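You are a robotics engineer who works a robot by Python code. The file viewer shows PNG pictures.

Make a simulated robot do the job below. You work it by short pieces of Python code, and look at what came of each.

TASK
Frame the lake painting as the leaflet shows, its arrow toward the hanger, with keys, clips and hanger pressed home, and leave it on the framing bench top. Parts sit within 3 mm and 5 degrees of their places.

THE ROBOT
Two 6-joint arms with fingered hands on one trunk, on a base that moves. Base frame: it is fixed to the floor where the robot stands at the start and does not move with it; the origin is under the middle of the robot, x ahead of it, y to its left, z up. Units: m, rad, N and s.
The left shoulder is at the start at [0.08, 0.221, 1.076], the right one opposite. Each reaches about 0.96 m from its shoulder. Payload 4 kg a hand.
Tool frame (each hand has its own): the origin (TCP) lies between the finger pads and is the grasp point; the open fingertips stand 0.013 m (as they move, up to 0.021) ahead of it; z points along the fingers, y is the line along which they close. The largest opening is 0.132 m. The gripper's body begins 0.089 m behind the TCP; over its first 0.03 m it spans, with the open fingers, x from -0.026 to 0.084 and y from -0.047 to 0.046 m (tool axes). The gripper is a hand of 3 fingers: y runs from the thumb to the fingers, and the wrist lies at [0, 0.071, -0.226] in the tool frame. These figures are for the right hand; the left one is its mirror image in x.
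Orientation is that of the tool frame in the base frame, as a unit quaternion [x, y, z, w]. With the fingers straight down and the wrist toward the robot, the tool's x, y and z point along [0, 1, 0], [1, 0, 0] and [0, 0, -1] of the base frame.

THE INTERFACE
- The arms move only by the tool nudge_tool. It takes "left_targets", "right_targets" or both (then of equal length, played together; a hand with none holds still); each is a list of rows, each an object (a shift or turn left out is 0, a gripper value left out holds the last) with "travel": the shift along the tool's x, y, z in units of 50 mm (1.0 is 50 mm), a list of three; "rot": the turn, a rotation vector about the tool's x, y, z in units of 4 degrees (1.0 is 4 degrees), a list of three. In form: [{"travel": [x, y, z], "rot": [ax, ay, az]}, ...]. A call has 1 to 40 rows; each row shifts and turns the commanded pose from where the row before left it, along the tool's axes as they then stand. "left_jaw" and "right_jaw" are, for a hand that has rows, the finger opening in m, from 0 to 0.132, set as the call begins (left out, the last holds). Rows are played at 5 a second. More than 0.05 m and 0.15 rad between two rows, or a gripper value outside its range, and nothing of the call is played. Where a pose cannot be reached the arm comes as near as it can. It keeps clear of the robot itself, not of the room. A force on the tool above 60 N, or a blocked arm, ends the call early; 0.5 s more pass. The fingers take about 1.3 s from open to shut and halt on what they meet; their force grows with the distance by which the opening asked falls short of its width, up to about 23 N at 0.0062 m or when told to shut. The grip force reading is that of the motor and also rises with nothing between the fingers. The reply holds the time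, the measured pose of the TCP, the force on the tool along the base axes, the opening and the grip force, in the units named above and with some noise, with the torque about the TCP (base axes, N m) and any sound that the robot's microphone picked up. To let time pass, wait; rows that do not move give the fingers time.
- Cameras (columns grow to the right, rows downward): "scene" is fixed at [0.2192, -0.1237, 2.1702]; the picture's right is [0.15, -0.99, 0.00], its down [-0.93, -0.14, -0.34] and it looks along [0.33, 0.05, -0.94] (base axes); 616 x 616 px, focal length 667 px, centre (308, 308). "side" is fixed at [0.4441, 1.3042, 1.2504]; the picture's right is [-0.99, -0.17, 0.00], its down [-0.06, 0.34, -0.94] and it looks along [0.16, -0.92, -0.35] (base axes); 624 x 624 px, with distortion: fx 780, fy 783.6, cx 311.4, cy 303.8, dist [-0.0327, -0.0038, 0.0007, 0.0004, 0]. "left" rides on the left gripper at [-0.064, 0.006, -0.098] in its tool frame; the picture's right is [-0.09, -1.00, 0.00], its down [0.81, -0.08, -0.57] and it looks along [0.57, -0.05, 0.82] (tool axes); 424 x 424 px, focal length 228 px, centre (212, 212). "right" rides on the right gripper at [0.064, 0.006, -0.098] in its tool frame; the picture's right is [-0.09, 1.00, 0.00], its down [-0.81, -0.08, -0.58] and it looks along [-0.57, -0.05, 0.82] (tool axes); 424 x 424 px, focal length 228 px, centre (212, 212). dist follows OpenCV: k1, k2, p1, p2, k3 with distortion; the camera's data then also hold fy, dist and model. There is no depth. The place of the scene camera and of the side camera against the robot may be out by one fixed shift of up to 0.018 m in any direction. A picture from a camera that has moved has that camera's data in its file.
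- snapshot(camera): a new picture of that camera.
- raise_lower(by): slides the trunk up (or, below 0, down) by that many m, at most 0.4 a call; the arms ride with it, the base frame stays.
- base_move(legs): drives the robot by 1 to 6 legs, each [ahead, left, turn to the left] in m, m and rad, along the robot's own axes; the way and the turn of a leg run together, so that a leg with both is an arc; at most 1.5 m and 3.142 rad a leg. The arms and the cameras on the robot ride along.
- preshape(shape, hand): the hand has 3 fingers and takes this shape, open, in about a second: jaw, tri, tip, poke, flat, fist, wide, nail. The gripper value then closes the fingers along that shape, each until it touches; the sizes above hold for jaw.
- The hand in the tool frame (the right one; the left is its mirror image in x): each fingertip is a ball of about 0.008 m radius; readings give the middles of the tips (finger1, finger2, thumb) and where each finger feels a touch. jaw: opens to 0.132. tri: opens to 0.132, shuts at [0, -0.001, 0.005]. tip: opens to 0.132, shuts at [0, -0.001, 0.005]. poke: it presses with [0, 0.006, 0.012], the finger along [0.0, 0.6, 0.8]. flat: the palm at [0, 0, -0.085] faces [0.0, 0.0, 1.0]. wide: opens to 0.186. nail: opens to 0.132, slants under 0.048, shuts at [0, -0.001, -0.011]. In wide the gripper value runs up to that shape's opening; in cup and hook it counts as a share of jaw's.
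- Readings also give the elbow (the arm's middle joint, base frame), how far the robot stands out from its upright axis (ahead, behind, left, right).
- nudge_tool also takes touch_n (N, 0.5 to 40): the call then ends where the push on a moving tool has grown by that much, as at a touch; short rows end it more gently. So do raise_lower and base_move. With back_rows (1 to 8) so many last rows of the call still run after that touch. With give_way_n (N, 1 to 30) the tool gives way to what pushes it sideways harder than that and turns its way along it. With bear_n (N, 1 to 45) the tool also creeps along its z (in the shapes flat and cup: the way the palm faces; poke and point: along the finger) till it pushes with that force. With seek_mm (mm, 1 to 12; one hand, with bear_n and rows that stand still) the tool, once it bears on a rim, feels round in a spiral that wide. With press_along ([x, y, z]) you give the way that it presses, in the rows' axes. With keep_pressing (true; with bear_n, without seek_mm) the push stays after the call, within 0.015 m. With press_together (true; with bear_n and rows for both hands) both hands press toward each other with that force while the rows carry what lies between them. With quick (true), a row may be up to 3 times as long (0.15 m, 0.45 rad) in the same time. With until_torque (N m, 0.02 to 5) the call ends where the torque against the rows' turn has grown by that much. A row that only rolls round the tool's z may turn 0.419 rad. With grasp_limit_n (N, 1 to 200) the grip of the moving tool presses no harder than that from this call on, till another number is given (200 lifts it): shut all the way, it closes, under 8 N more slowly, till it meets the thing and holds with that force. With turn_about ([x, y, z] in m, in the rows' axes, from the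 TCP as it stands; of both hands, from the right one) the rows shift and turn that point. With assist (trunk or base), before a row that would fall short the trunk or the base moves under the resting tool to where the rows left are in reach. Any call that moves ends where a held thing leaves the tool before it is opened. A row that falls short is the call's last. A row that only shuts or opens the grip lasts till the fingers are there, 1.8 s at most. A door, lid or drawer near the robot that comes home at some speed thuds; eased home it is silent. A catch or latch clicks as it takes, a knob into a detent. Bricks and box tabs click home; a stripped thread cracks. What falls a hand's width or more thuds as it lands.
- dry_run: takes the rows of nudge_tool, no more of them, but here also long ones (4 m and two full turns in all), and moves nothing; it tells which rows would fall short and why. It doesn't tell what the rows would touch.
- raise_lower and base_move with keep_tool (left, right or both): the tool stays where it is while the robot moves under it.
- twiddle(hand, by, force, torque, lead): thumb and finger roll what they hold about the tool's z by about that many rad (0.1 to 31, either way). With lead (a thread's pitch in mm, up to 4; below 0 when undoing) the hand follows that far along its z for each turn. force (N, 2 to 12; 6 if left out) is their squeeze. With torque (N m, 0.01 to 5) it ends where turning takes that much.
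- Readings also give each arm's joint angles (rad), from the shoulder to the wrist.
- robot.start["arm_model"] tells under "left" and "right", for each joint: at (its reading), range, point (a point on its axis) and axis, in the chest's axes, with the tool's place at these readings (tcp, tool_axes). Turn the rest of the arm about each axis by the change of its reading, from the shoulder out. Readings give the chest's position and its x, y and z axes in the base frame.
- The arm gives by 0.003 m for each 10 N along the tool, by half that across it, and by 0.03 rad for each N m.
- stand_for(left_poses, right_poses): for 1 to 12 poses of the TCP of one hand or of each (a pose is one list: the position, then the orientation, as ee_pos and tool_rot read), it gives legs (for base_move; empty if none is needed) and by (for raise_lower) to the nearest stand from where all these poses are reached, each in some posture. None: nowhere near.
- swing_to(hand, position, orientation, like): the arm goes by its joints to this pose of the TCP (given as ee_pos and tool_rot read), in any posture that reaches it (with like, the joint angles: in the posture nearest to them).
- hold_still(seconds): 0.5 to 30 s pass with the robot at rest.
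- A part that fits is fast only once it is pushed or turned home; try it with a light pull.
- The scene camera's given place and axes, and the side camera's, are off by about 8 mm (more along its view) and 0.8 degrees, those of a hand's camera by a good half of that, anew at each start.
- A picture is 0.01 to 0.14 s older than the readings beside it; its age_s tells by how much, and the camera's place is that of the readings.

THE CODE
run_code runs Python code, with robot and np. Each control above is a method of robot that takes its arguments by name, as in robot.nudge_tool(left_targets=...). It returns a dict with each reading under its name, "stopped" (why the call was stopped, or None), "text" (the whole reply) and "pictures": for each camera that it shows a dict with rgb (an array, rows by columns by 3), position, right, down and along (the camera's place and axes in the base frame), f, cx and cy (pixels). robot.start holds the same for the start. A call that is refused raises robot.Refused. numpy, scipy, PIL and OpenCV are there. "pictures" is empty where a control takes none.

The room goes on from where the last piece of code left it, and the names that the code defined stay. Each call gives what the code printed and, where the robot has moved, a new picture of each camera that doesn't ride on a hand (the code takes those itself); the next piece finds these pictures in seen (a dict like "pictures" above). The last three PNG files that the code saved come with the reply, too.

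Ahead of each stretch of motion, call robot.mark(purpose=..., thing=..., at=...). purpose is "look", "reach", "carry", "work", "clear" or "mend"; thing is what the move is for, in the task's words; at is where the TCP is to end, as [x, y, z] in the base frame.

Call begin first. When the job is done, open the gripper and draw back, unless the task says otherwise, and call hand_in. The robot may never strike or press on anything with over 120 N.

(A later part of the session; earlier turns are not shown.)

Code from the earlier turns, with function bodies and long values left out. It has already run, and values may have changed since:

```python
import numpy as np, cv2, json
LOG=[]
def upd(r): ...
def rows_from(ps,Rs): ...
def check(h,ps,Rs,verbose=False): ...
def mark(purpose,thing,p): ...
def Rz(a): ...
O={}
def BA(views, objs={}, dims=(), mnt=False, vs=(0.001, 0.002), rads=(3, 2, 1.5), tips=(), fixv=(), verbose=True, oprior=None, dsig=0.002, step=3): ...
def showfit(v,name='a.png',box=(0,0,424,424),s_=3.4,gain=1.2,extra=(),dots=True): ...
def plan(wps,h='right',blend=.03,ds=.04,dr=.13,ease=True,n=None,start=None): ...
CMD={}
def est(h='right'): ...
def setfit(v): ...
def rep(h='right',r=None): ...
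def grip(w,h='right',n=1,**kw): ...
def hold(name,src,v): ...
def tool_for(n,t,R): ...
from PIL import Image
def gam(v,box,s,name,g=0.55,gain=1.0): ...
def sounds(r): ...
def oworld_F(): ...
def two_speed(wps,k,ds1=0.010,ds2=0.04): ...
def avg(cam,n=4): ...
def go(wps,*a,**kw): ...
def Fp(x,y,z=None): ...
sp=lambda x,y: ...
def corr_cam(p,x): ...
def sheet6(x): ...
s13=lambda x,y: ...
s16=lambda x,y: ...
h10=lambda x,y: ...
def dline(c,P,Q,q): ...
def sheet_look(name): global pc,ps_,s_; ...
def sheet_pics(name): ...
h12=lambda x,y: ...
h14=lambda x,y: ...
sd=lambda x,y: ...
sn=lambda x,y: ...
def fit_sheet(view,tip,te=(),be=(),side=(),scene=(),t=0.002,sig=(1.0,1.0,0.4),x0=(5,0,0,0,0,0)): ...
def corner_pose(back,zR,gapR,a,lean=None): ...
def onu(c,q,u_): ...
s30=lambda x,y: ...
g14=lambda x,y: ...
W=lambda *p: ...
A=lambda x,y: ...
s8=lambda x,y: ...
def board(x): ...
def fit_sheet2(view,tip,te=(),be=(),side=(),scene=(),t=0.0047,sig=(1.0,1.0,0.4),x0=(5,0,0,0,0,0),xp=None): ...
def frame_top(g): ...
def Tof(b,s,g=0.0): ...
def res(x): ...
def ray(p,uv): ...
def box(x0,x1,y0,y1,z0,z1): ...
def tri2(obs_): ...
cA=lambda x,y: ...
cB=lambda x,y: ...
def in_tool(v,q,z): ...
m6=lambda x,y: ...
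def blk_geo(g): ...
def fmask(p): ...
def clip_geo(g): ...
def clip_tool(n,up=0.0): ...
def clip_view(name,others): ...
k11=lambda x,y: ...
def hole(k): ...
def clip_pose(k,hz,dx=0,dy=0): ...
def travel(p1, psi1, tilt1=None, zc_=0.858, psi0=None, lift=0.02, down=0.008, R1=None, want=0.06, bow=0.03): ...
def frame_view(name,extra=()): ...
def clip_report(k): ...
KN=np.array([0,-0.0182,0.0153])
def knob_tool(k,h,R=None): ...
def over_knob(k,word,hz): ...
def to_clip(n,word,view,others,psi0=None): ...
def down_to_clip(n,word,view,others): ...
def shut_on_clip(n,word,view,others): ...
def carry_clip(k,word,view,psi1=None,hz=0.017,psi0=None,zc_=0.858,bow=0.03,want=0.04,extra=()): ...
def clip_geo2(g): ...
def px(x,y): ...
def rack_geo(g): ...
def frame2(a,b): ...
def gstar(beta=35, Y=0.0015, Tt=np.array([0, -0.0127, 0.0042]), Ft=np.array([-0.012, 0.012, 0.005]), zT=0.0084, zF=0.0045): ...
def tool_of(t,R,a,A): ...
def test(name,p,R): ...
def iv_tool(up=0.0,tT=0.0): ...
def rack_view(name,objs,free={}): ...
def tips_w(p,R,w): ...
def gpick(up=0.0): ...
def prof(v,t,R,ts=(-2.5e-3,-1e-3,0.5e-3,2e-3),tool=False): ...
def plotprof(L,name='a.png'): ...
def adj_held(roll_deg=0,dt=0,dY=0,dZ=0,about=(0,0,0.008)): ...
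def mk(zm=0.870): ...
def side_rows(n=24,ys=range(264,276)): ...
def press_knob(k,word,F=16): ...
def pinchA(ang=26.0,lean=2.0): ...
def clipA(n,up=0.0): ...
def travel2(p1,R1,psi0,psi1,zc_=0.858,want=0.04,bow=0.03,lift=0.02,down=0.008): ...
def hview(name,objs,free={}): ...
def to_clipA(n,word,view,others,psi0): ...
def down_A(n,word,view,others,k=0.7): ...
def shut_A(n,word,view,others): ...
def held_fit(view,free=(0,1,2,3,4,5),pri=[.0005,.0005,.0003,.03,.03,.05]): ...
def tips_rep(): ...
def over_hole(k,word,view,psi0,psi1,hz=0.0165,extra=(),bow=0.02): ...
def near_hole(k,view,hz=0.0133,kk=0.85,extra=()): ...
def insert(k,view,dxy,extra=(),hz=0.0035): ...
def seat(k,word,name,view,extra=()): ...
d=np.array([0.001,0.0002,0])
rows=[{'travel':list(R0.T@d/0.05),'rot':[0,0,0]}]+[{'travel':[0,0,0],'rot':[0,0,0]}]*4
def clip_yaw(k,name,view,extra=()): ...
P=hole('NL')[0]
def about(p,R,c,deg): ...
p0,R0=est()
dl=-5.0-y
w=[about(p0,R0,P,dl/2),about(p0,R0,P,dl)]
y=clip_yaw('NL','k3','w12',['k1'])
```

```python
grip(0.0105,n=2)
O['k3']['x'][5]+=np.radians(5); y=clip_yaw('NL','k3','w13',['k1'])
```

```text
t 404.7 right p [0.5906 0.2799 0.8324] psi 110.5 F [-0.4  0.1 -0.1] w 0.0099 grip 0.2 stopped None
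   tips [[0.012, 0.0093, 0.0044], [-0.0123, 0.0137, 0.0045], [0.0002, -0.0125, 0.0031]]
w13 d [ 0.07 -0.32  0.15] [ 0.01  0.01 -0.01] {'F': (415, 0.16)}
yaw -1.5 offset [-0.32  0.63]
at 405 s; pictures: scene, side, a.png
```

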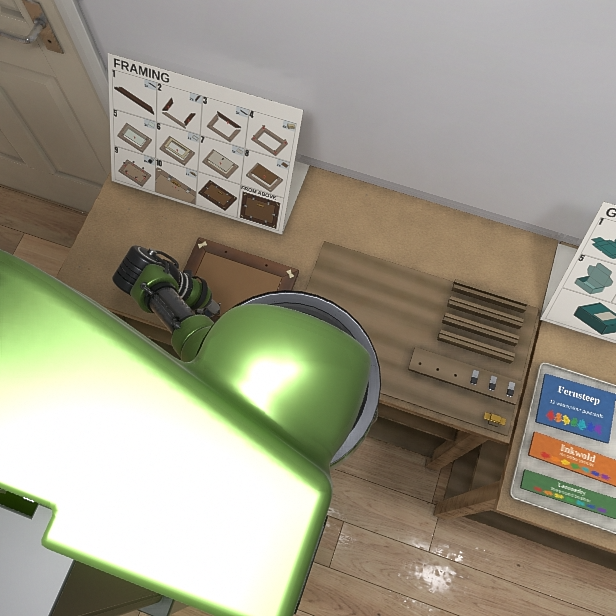

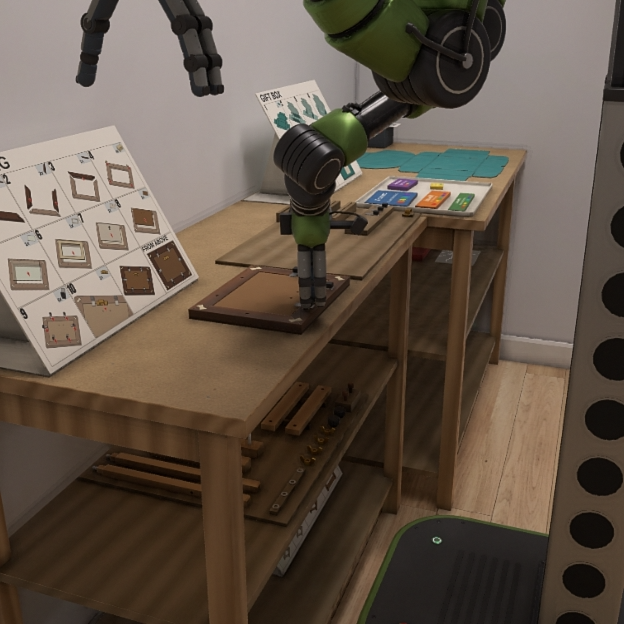

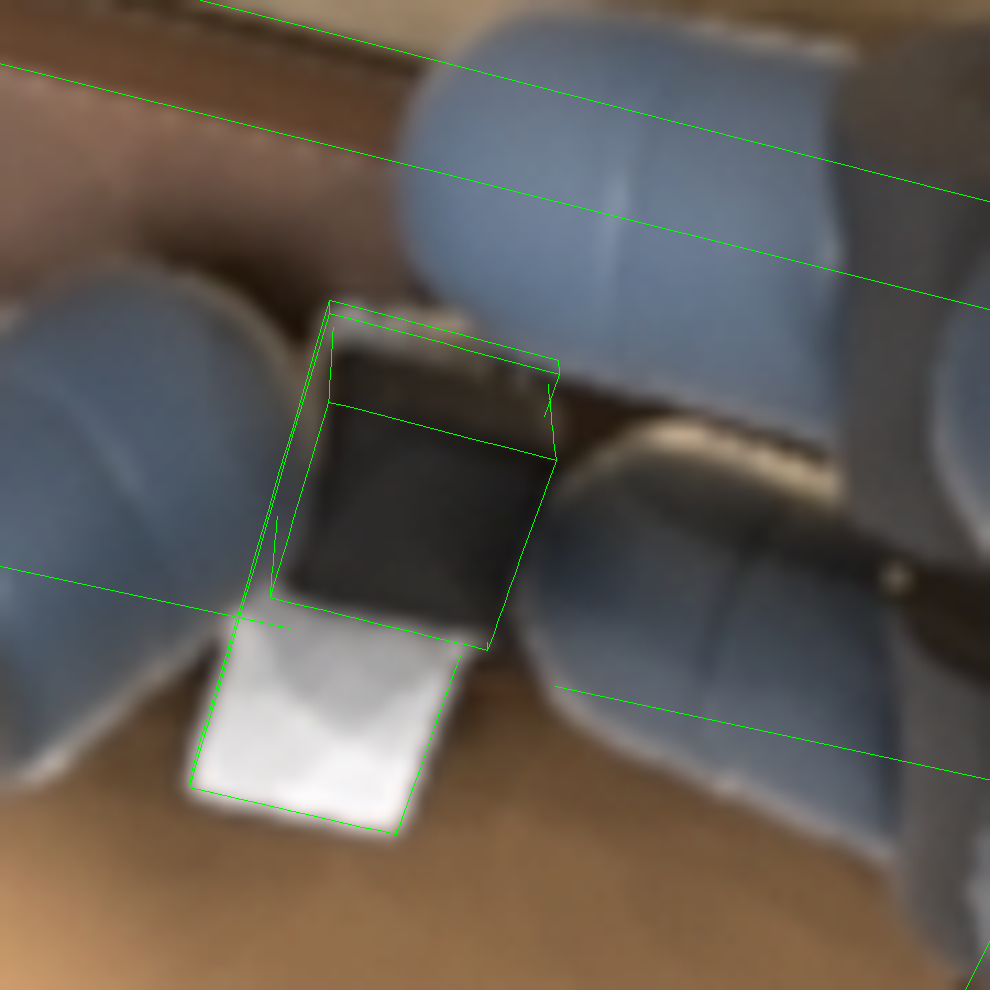

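```python
def hop(k,word,name,view,extra=()):
    over_knob(k,word,0.0042); P=hole(k)[0]
    frame_view(view,[name]+list(extra)); showfit(view,'a.png',box=(150,140,210,200),s_=16,gain=1.6,dots=False)
    p,R=est(); print('nail',np.round((p+R@KN-P)*1000,1))
hop('NL','clip 3','k3','w14',['k1'])
r=press_knob('NL','clip 3')
O['k3']['x'][2]=hole('NL')[0][2]+0.0015
frame_view('w15',['k1','k3']); showfit('w15','b.png',box=(150,140,210,200),s_=16,gain=1.6,dots=False)
p,R=est(); print((p+R@KN-hole('NL')[0])*1000)
```

```text
check right rows 7 min margins [0.82 1.43 0.83 2.36 0.3  2.14] ik err 0.0000 max dq 0.04 end q [-1.05  0.34  0.87 -0.49 -1.68 -0.83]
(np.float64(0.30226945302777697), np.float64(1.4707987527956292e-06))
t 407.2 right p [0.5895 0.2974 0.845 ] psi 110.5 F [ 0.2  0.2 -0.4] w 0.0141 grip 0.1 stopped None
[]
w14 d [-0.17  0.2  -0.01] [-0.03  0.02  0.  ] {'F': (436, 0.18)}
nail [-0.5 -0.2 14.4]
nail offset [-0.5 -0.2 14.4]
check right rows 10 min margins [0.82 1.49 0.7  2.37 0.32 2.17] ik err 0.0000 max dq 0.01 end q [-1.05  0.38  0.74 -0.49 -1.61 -0.79]
t 409.4 right p [0.5917 0.2979 0.8409] psi 110.5 F [-2.7 -0.4  7.5] w 0.0138 grip 0.1 stopped stopped in row 8 (right hand): the force on the tool changed by as much as was asked; the commanded pose now lies on the row's line, as far along as the tool got
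    {'right_touch': [None, None, [-0.0048, -0.0184, 0.0153]], 'heard': 'snap', 'stopped in row 8 (right hand)': "the force on the tool changed by as much as was asked; the commanded pose now lies on the row's line, as far along as the tool got"}
   cam [0.5905 0.2981 0.8413] err mm [ 1.5  0.  14.1] deg [-0.2  -0.22 -0.15]
['heard: snap']
w15 d [-1.4   0.81 -0.31] [-0.05  0.02  0.03] {'F': (429, 0.25)}
[0.4667 0.6724 9.8135]
at 409 s; pictures: scene, side, a.png, b.png
```

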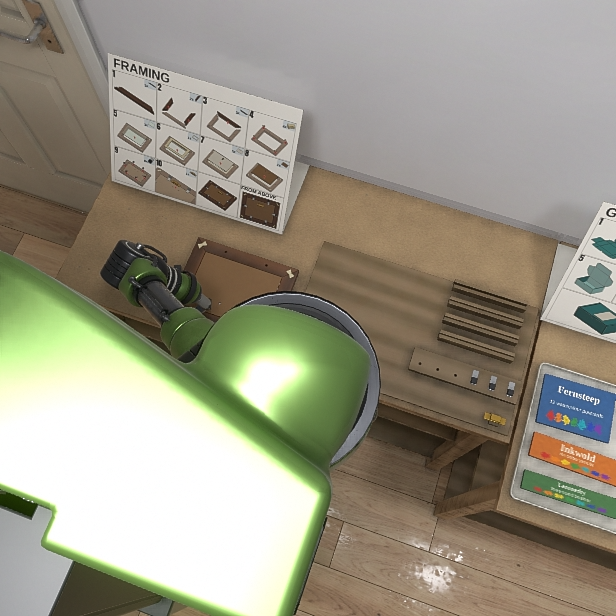

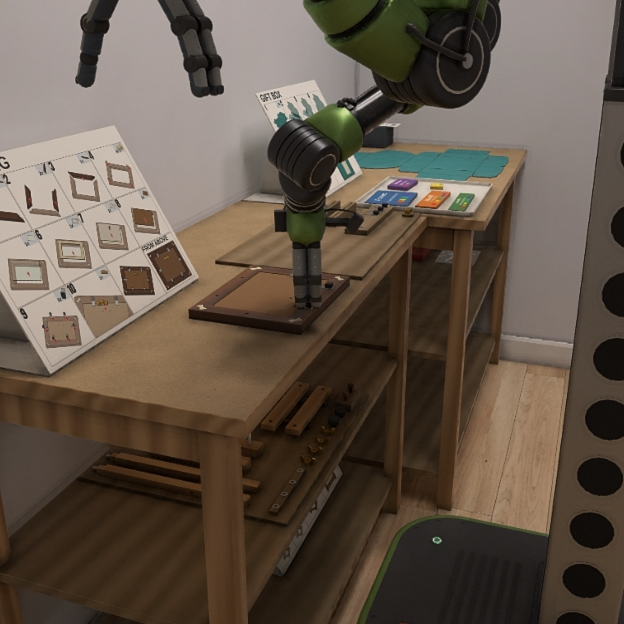

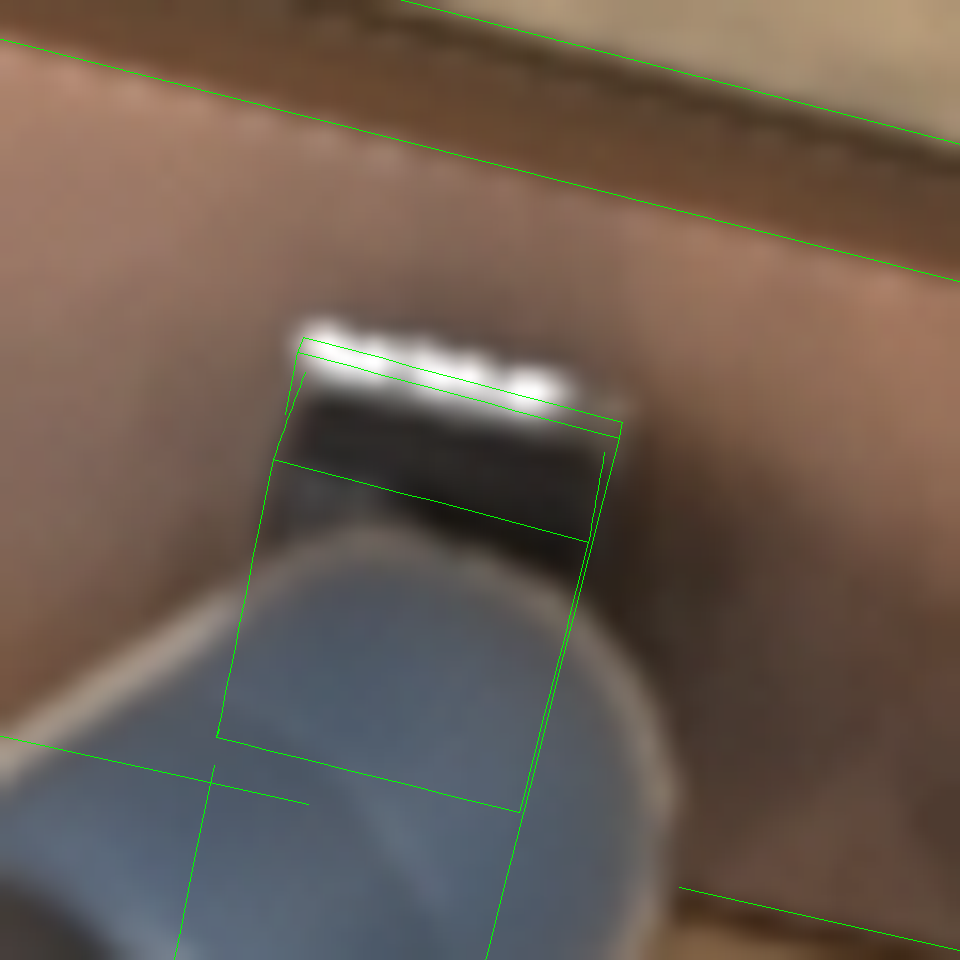

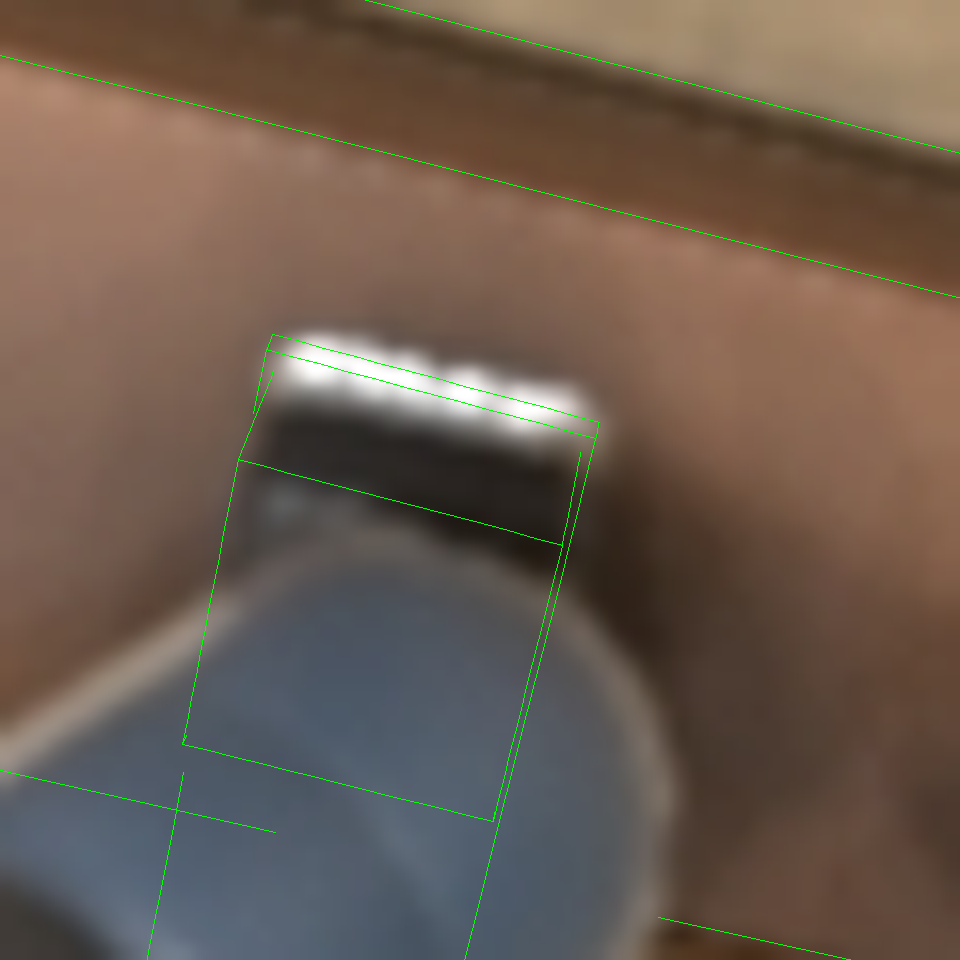

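```python
O['k3']['x'][5]=O['F']['x'][5]
O['c4']['x'][5]=0; O['c4']['x'][1]=-0.3112; O['c5']['x'][1]=-0.349; O['c6']['x'][1]=-0.3868; O['c5']['x'][5]=0; O['c6']['x'][0]=0.6524
def to_clipA(n,word,view,others,psi0,bow=0.03):
    p,R=clipA(n,0.016)
    w=travel2(p,R,psi0,116.0,bow=bow)
    mark('reach',word,clipA(n,0)[0])
    r=go(w,blend=0.012,ds=0.04,dr=0.14,still=2,jaw=0.014)
    hview(view,[n]+others+['blk','rk','rk2'],{m:[0,1,5] for m in [n]+others}); showfit(view,'a.png',box=(110,110,320,320),s_=4.8)
    p1,R1=est(); print('offset to grasp',np.round((clipA(n,0)[0]-p1)*1000,1))
to_clipA('c4','clip 4','x0',['c5','c6'],110.5,bow=0.0)
```

```text
extra lean 0 margins [0.27 0.31 0.44 0.64 0.87 0.93 0.66]
check right rows 18 min margins [0.81 0.88 0.79 2.15 0.27 0.58] ik err 0.0000 max dq 0.16 end q [ 0.63 -0.02  1.34 -0.47 -0.77 -2.42]
t 413.5 right p [ 0.6497 -0.3157  0.8466] psi 116.3 F [-0.  -0.1 -0.3] w 0.0131 grip 0.0 stopped None
   cam [ 0.6481 -0.3163  0.8455] err mm [ 0.8 -2.2 -4.3] deg [ 0.35 -0.13  0.19]
x0 d [ 1.36 -2.51 -3.03] [ 0.09  0.02 -0.11] {'c4': (50, 0.16), 'c5': (13, 0.2), 'c6': (98, 0.21), 'blk': (219, 0.2), 'rk': (200, 0.14), 'rk2': (225, 0.19)}
c4 [ 652.23 -310.8     0.  ] [ 0.    0.   -0.13] +- [0.07 0.14 6.64]
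c5 [ 652.27 -349.33    0.  ] [0.   0.   0.85] +- [ 0.2   0.44 64.32]
c6 [ 652.34 -386.58    0.  ] [0.   0.   0.72] +- [0.05 0.12 4.67]
x0 d [ 1.38 -2.23 -3.04] [ 0.11  0.01 -0.16] {'c4': (74, 0.13), 'c5': (16, 0.09), 'c6': (139, 0.18), 'blk': (229, 0.16), 'rk': (286, 0.12), 'rk2': (296, 0.2)}
offset to grasp [ -1.9   3.5 -11.3]
at 414 s; pictures: scene, side, a.png
```

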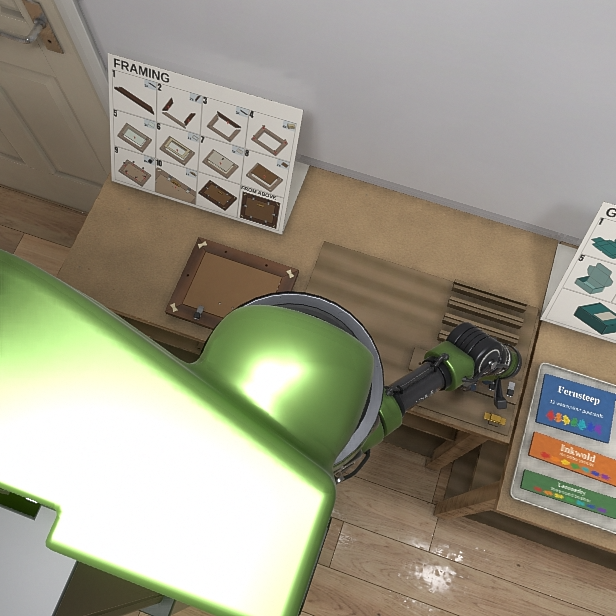

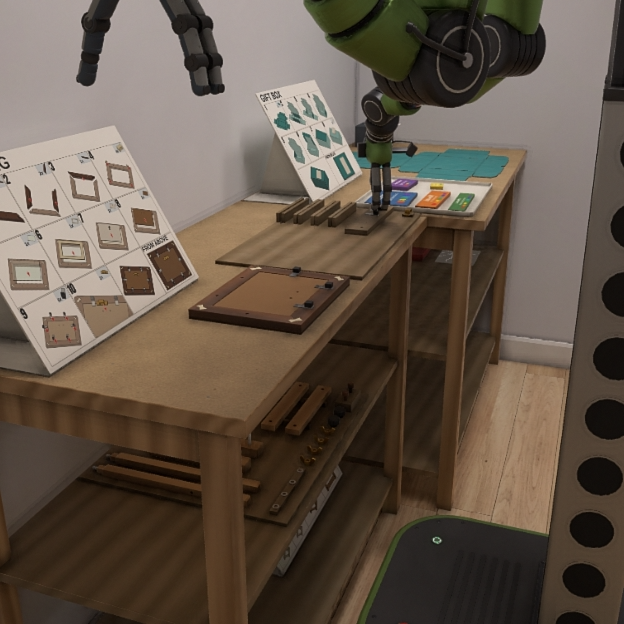

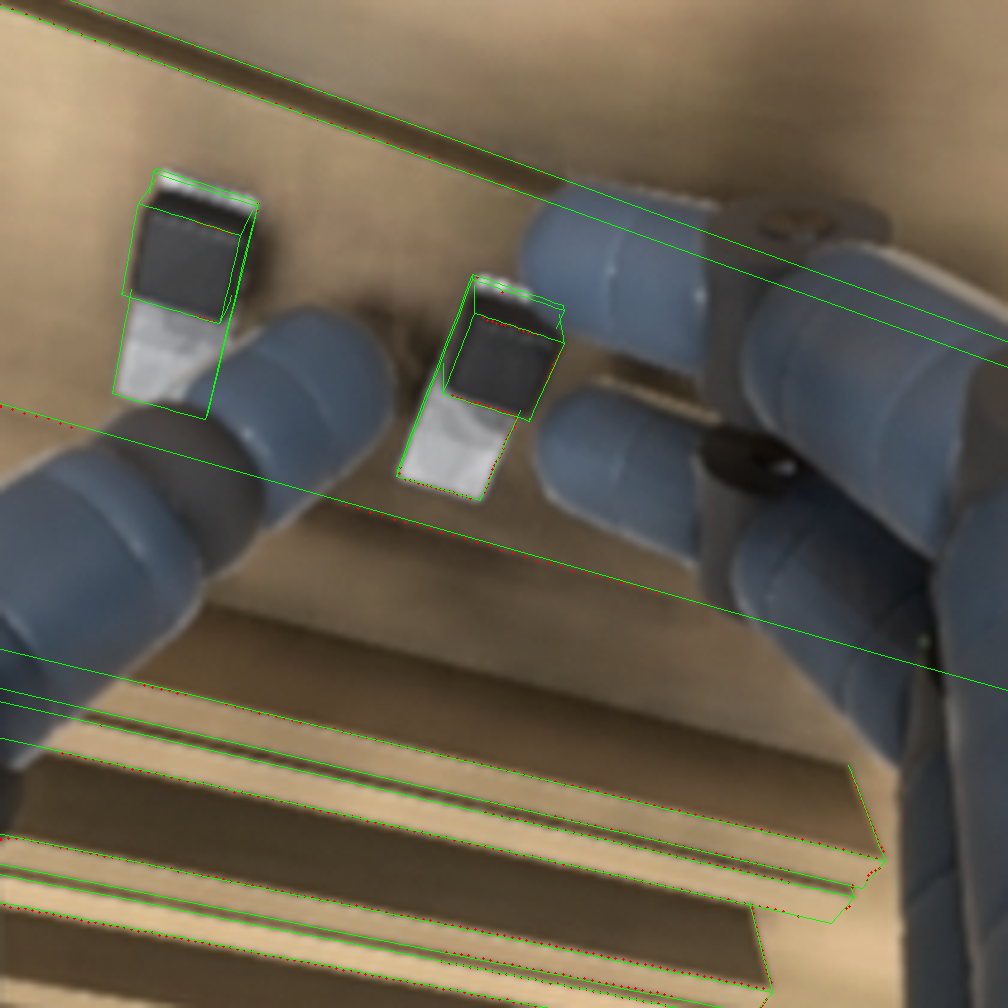

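```python
down_A('c4','clip 4','x1',['c5','c6'],k=0.9)
```

```text
t 415.9 right p [ 0.6486 -0.3124  0.8356] psi 116.2 F [ 0.2 -0.4  0.8] w 0.0131 grip 0.0 stopped None
    {'right_touch': [None, None, [-0.0053, -0.0167, 0.0159]], 'a touch in row 7; it went on from row 9': ''}
x1 d [ 0.1  -0.97 -1.02] [ 0.04  0.06 -0.12] {'c4': (62, 0.4), 'c5': (3, 0.34), 'c6': (106, 0.34), 'blk': (221, 0.23), 'rk': (217, 0.13), 'rk2': (209, 0.27)}
offset to grasp [-0.4  0.3  0.2] rot [-0.11 -0.31 -0.15]
at 416 s; pictures: scene, side, a.png
```

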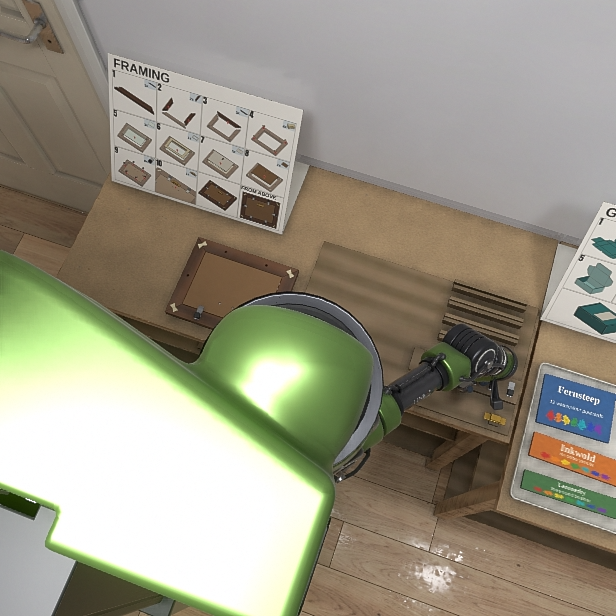

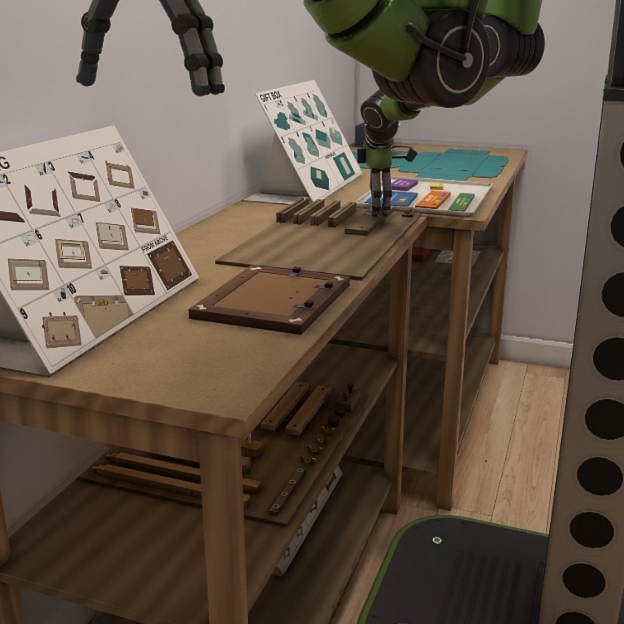

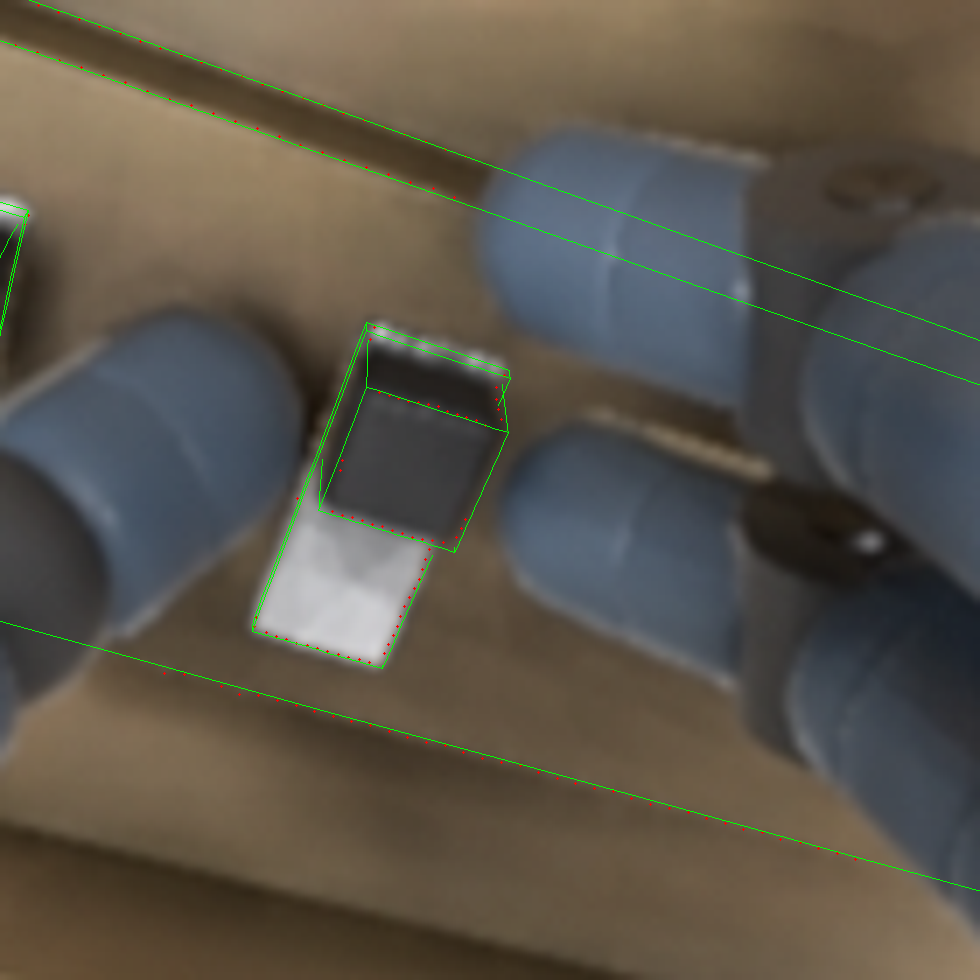

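```python
shut_A('c4','clip 4','x2',['c5','c6'])
```

```text
t 417.5 right p [ 0.6486 -0.3123  0.8352] psi 116.2 F [-0.1  0.   0.3] w 0.0101 grip 4.7 stopped None
    {'right_touch': [None, [-0.0081, 0.0068, 0.004], [-0.0052, -0.0049, 0.0038]]}
[[0.0121, 0.0084, 0.0042], [-0.0109, 0.0126, 0.0053], [0.0001, -0.0111, 0.0031]]
x2 d [ 0.07 -0.37 -0.63] [ 0.03  0.05 -0.07] {'c4': (38, 0.24), 'c5': (3, 0.6), 'c6': (105, 0.34), 'blk': (217, 0.21), 'rk': (202, 0.13), 'rk2': (205, 0.26)}
c4 [ 652.14 -311.03    0.  ] [-1.74  0.51 -3.97] +- [ 0.07  0.15 21.2   5.44  9.17]
x2 d [ 0.05 -0.34 -0.58] [ 0.02  0.05 -0.07] {'c4': (69, 0.09), 'c5': (4, 0.53), 'c6': (153, 0.33), 'blk': (222, 0.21), 'rk': (289, 0.12), 'rk2': (286, 0.23)}
clip moved [-0.09 -0.23  0.   -1.74  0.51 -3.84]
in hand [-5.65  0.43 12.07]
tips [[-19.1, -2.2, 8.5], [-1.3, 13.0, 7.2], [1.1, -13.1, 8.5]] touch [None, [-0.8, 6.5, 8.3], [2.6, -5.1, 8.0]]
at 418 s; pictures: scene, side, a.png
```

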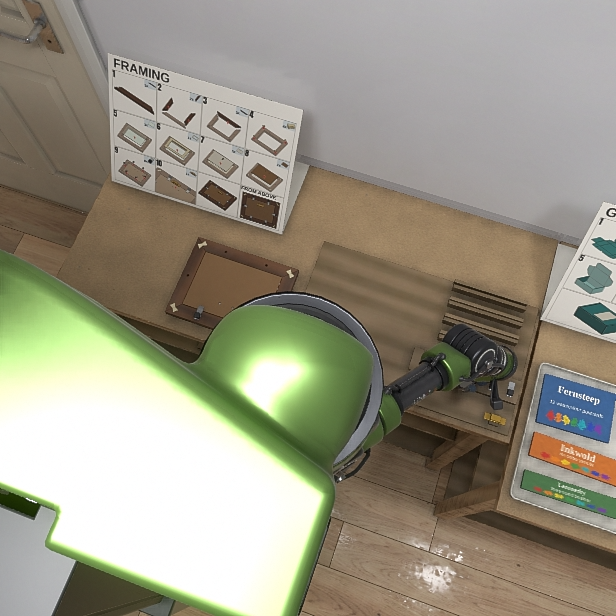

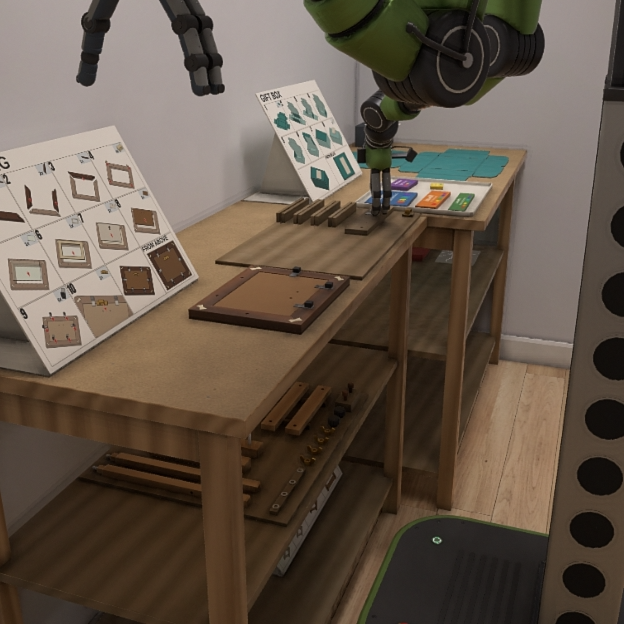

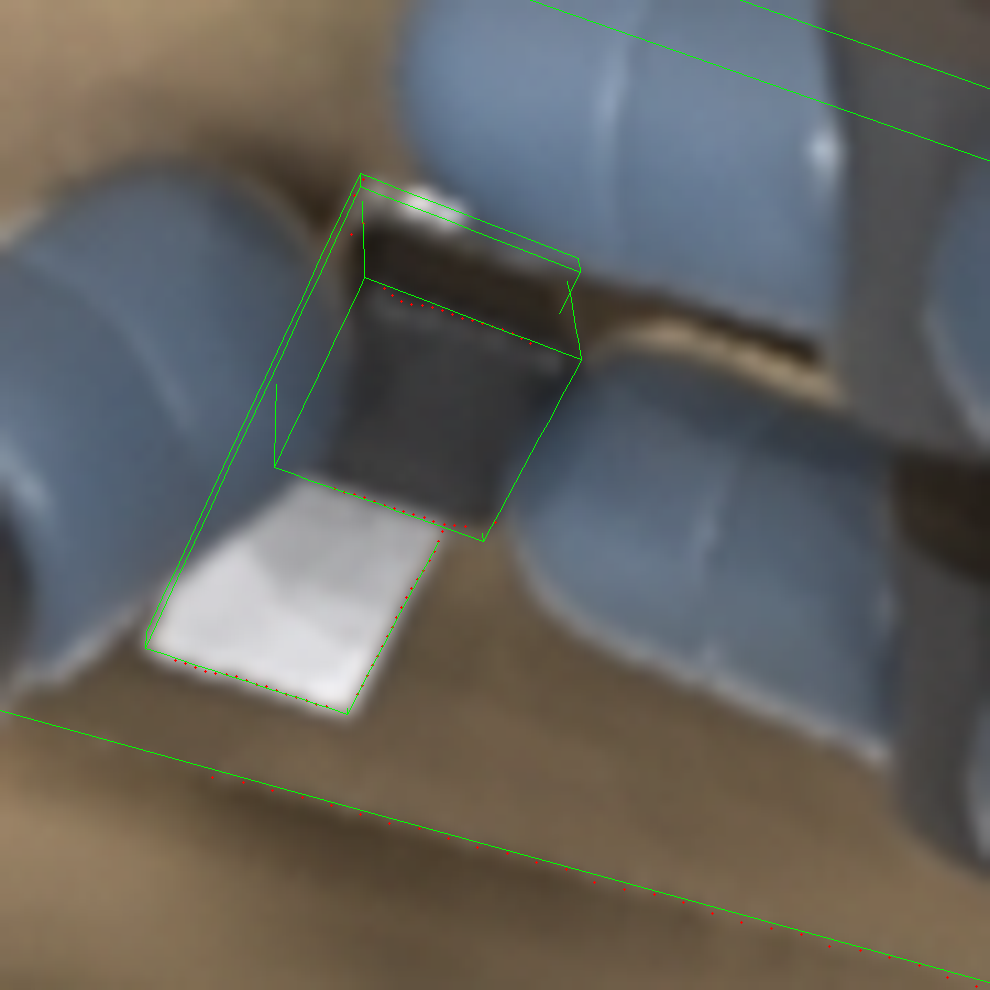

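```python
def rehold(n,view):
    O[n]['x'][3]=0
    BA([view],{n:[0,1,4,5]},vs=(0.001,0.0005),step=1,rads=(1.5,1.2),oprior={n:[.0005,.0005,.001,.03,.01,.1]},verbose=False); setfit(view)
    hold('Ch',n,view); print('in hand',np.round(O['Ch']['x'][:3]*1000,2),np.degrees(O[n]['x'][3:]).round(2))
rehold('c4','x2')
YAWPRE=-3.3
def clip_pose(k,hz,dx=0,dy=0):
    P,R,psi=hole(k); return tool_for('Ch',P+R@np.array([dx,dy,hz]),R@Rz(YAWPRE))
def lift_carry(k,word,view,psi1,hz=0.0165,extra=(),bow=0.02,go_=True):
    p0,R0=est(); p,R=clip_pose(k,hz)
    up=[p0+[0,0,s] for s in (0,0.0015,0.004,0.007,0.0105,0.015)]
    w=travel2(p,R,116,psi1,bow=bow,zc_=0.857); w[0]=(np.array([p0[0],p0[1],0.856]),R0)
    ps,Rs=plan(w,'right',0.005,0.04,0.14,True,None,start=(up[-1],R0))
    ps=up[:-1]+list(ps); Rs=[R0]*(len(up)-1)+list(Rs)
    m,e=check('right',ps,Rs); print('first rows',np.round((np.array(ps[5:9])-p0)*1000,1).tolist())
    if m<0 or e>0.002: raise RuntimeError('reach')
    rows=rows_from(ps,Rs)+[{'travel':[0,0,0],'rot':[0,0,0]}]*2; assert len(rows)<=40,len(rows)
    if not go_: return
    mark('carry',word+' to its hole in the rail',clip_pose(k,0.004)[0])
    r=upd(robot.nudge_tool(right_targets=rows))
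    if not r['stopped']: CMD[('right',len(LOG))]=(ps[-1],Rs[-1])
    rep(); print(sounds(r))
    frame_view(view,['Ch']+list(extra)); showfit(view,'b.png',box=(170,150,260,240),s_=11,gain=1.8,dots=False)
    held_fit(view,pri=[.0007,.0007,.0003,.012,.012,.05]); clip_report(k); tips_rep()
    showfit(view,'a.png',s_=2.4)
lift_carry('FR','clip 4','x3',-64,extra=['k1','k2','k3'],go_=False)
```

```text
in hand [-5.62  0.42 12.07] [ 0.    0.5  -4.04]
extra lean 0 margins [0.79 0.71 0.32 0.09 0.08 0.26 0.55]
check right rows 30 min margins [1.24 1.11 0.77 2.15 0.06 0.58] ik err 0.0000 max dq 0.25 end q [-0.36  0.38  0.8   0.71 -1.31  1.22]
first rows [[0.0, 0.0, 15.0], [5.1, 14.6, 23.2], [14.5, 42.0, 23.7], [21.3, 62.4, 23.7]]
at 418 s; pictures: none, as the robot has not moved
```

```python
def lift_carry(k,word,view,psi1,hz=0.0165,extra=(),bow=0.02,go_=True):
    p0,R0=est(); p,R=clip_pose(k,hz)
    up=[p0+[0,0,s] for s in (0,0.0015,0.004,0.008,0.013,0.019,0.022)]
    w=travel2(p,R,116,psi1,bow=bow,zc_=0.857)[1:]
    ps,Rs=plan(w,'right',0.005,0.04,0.14,True,None,start=(up[-1],R0))
    ps=up[:-1]+list(ps); Rs=[R0]*(len(up)-1)+list(Rs)
    m,e=check('right',ps,Rs)
    if m<0 or e>0.002: raise RuntimeError('reach')
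    rows=rows_from(ps,Rs)+[{'travel':[0,0,0],'rot':[0,0,0]}]*2; assert len(rows)<=40,len(rows)
    if not go_: return
    mark('carry',word+' to its hole in the rail',clip_pose(k,0.004)[0])
    r=upd(robot.nudge_tool(right_targets=rows))
    if not r['stopped']: CMD[('right',len(LOG))]=(ps[-1],Rs[-1])
    rep(); print(sounds(r))
    frame_view(view,['Ch']+list(extra)); showfit(view,'b.png',box=(170,150,260,240),s_=11,gain=1.8,dots=False)
    held_fit(view,pri=[.0007,.0007,.0003,.012,.012,.05]); clip_report(k); tips_rep()
    showfit(view,'a.png',s_=2.4)
lift_carry('FR','clip 4','x3',-64,extra=['k1','k2','k3'])
```

```text
extra lean 0 margins [0.79 0.71 0.32 0.09 0.08 0.26 0.55]
check right rows 31 min margins [1.24 1.11 0.77 2.15 0.06 0.57] ik err 0.0000 max dq 0.24 end q [-0.36  0.38  0.8   0.71 -1.31  1.22]
t 424.3 right p [0.76   0.1893 0.8468] psi -63.1 F [-0.2  0.5 -0.6] w 0.0072 grip 4.6 stopped None
    {'right_touch': [None, [-0.0089, 0.0063, 0.0053], [-0.0038, -0.0055, 0.0049]]}
[]
x3 d [-1.07  0.74  0.37] [ 0.01 -0.02  0.06] {'F': (429, 0.31)}
in-hand change [ 0.05 -0.49  0.16 -0.75  1.79 -0.92]
clip origin rel hole mm [ 1.22 -1.66 17.42] pin tip [ 0.83 -1.67  6.43] rot [-0.1  2.  -2.2]
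tips [[-19.0, -2.4, 8.7], [0.3, 12.7, 7.7], [0.4, -12.4, 9.1]] touch [None, [-0.2, 7.2, 7.0], [1.1, -5.6, 7.3]]
at 424 s; pictures: scene, side, b.png, a.png
```

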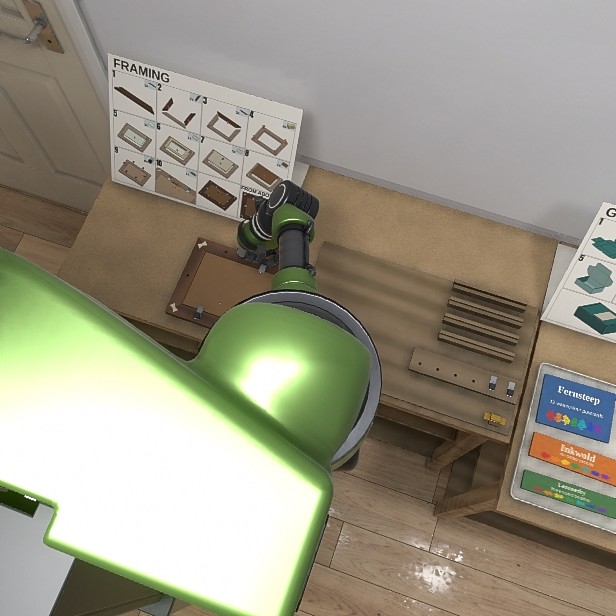

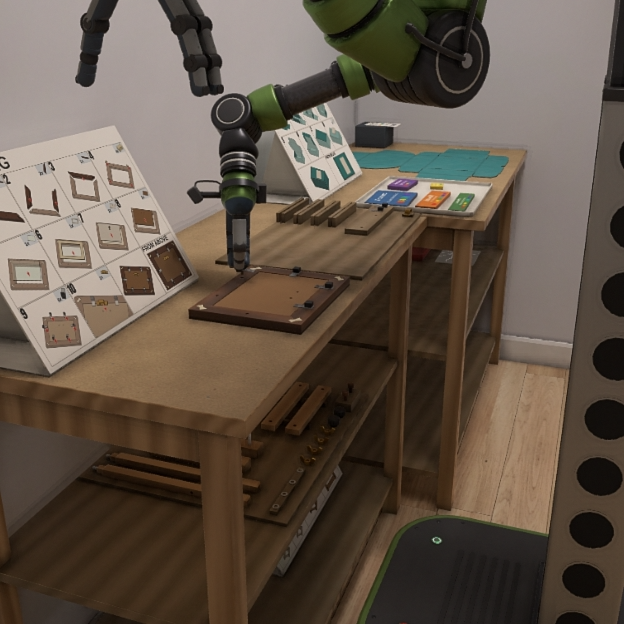

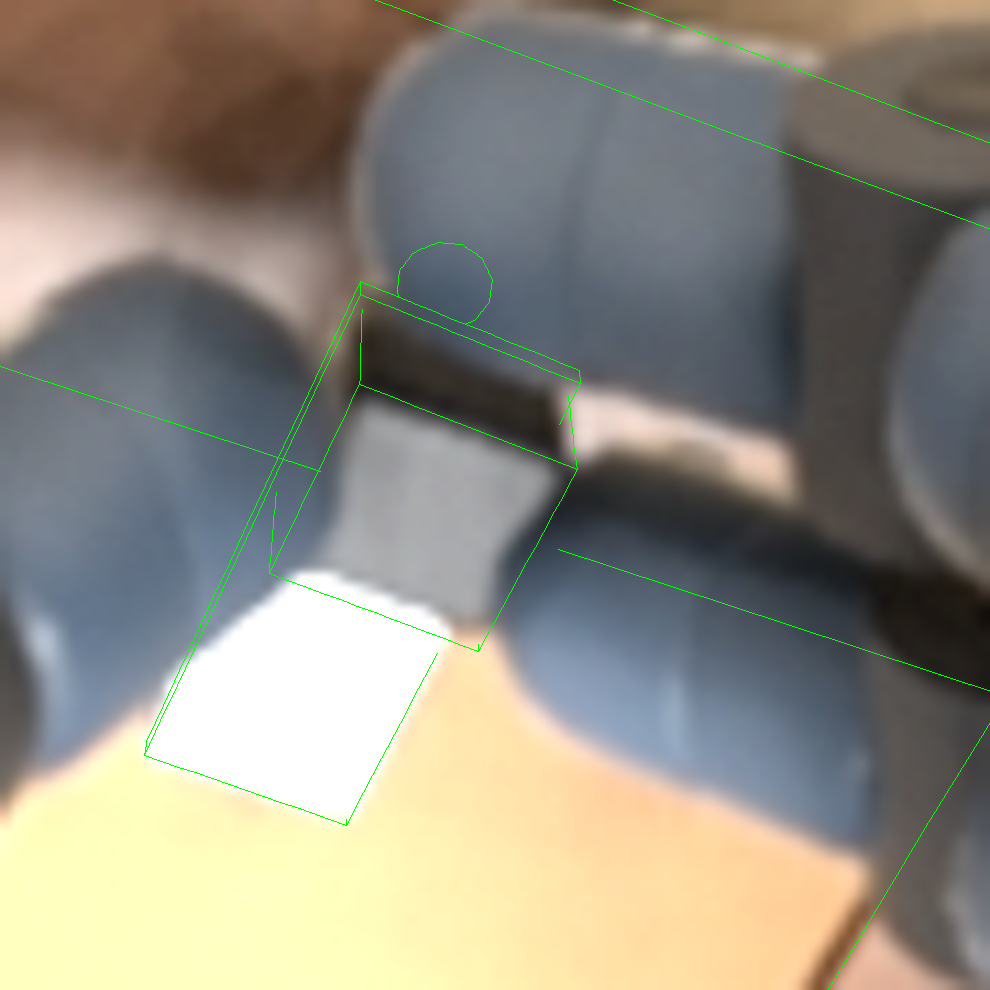

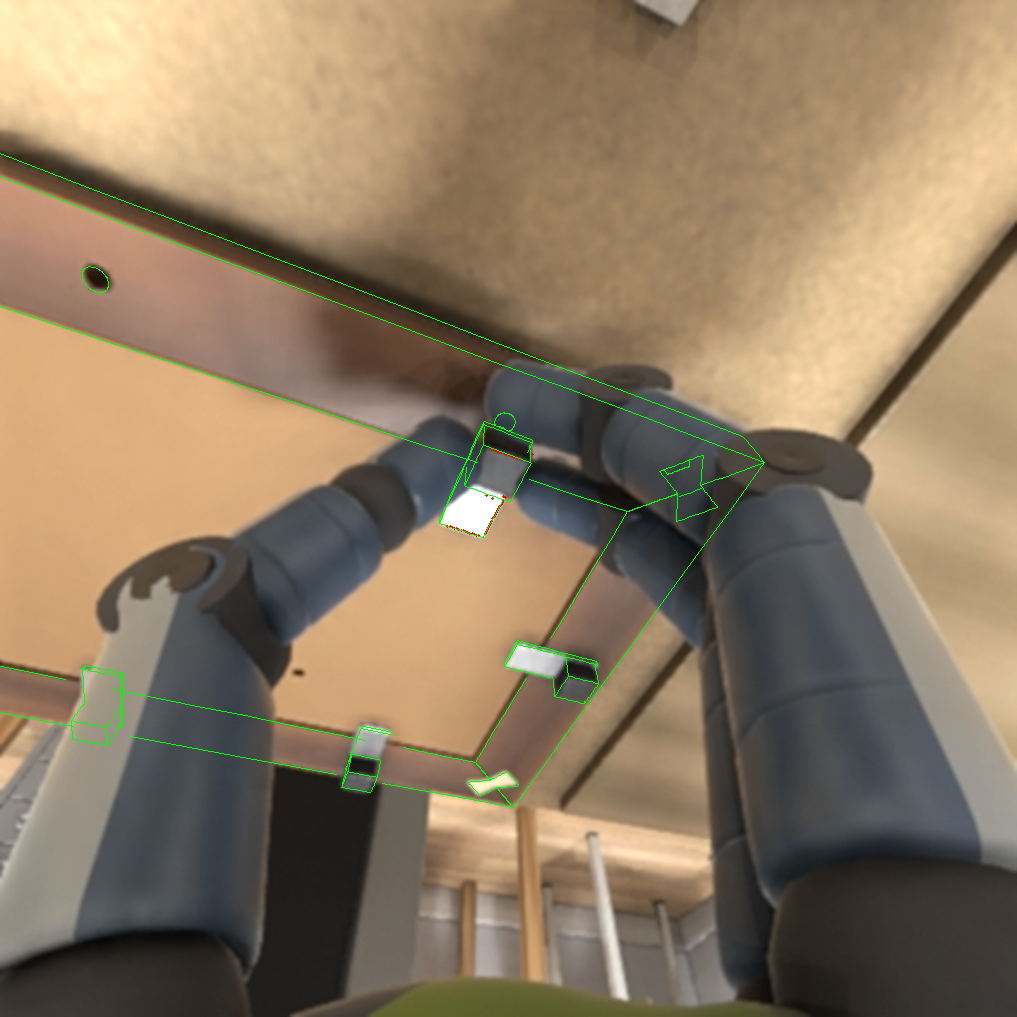

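```python
showfit('x3','a.png',box=(170,160,250,240),s_=12,gain=1.0,dots=True)
gam('x3',(170,160,250,240),12,'b.png',1.0,1.0)
S=avg('side',24); im=np.asarray(S['rgb']).astype(float)
Image.fromarray(np.clip(im*2.0,0,255).astype(np.uint8)).crop((222,250,262,290)).resize((960,960),Image.BICUBIC).save('c.png')
print('col',np.arange(235,249))
for y in range(264,278): print(y,np.round(im[y,235:249].mean(1)).astype(int))
```

```text
col [235 236 237 238 239 240 241 242 243 244 245 246 247 248]
264 [58 56 52 49 47 48 49 49 54 41 26 22 26 31]
265 [58 55 54 54 53 52 51 50 53 32 17 16 22 32]
266 [57 55 54 53 53 52 50 50 51 25 12 11 21 41]
267 [52 55 54 54 53 51 51 50 47 22  8 22 49 59]
268 [39 51 54 53 52 51 51 45 26 12 23 65 71 69]
269 [52 22 30 36 36 33 28 30 26 37 69 70 84 83]
270 [94 21  8 13 13 13 18 31 42 49 60 61 78 88]
271 [103  45  18  18  19  19  15  19  33  44  46  51  57  65]
272 [96 86 70 70 68 58 24 17 34 50 50 51 53 55]
273 [94 82 76 80 72 52 22 16 35 49 49 51 54 55]
274 [87 80 75 62 49 45 28 28 39 48 48 51 54 55]
275 [78 72 54 43 42 45 43 46 47 47 47 50 52 52]
276 [58 50 43 44 45 45 45 47 47 45 45 48 49 50]
277 [41 42 43 43 43 32 17 17 29 41 43 44 45 48]
at 424 s; pictures: a.png, b.png, c.png
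```

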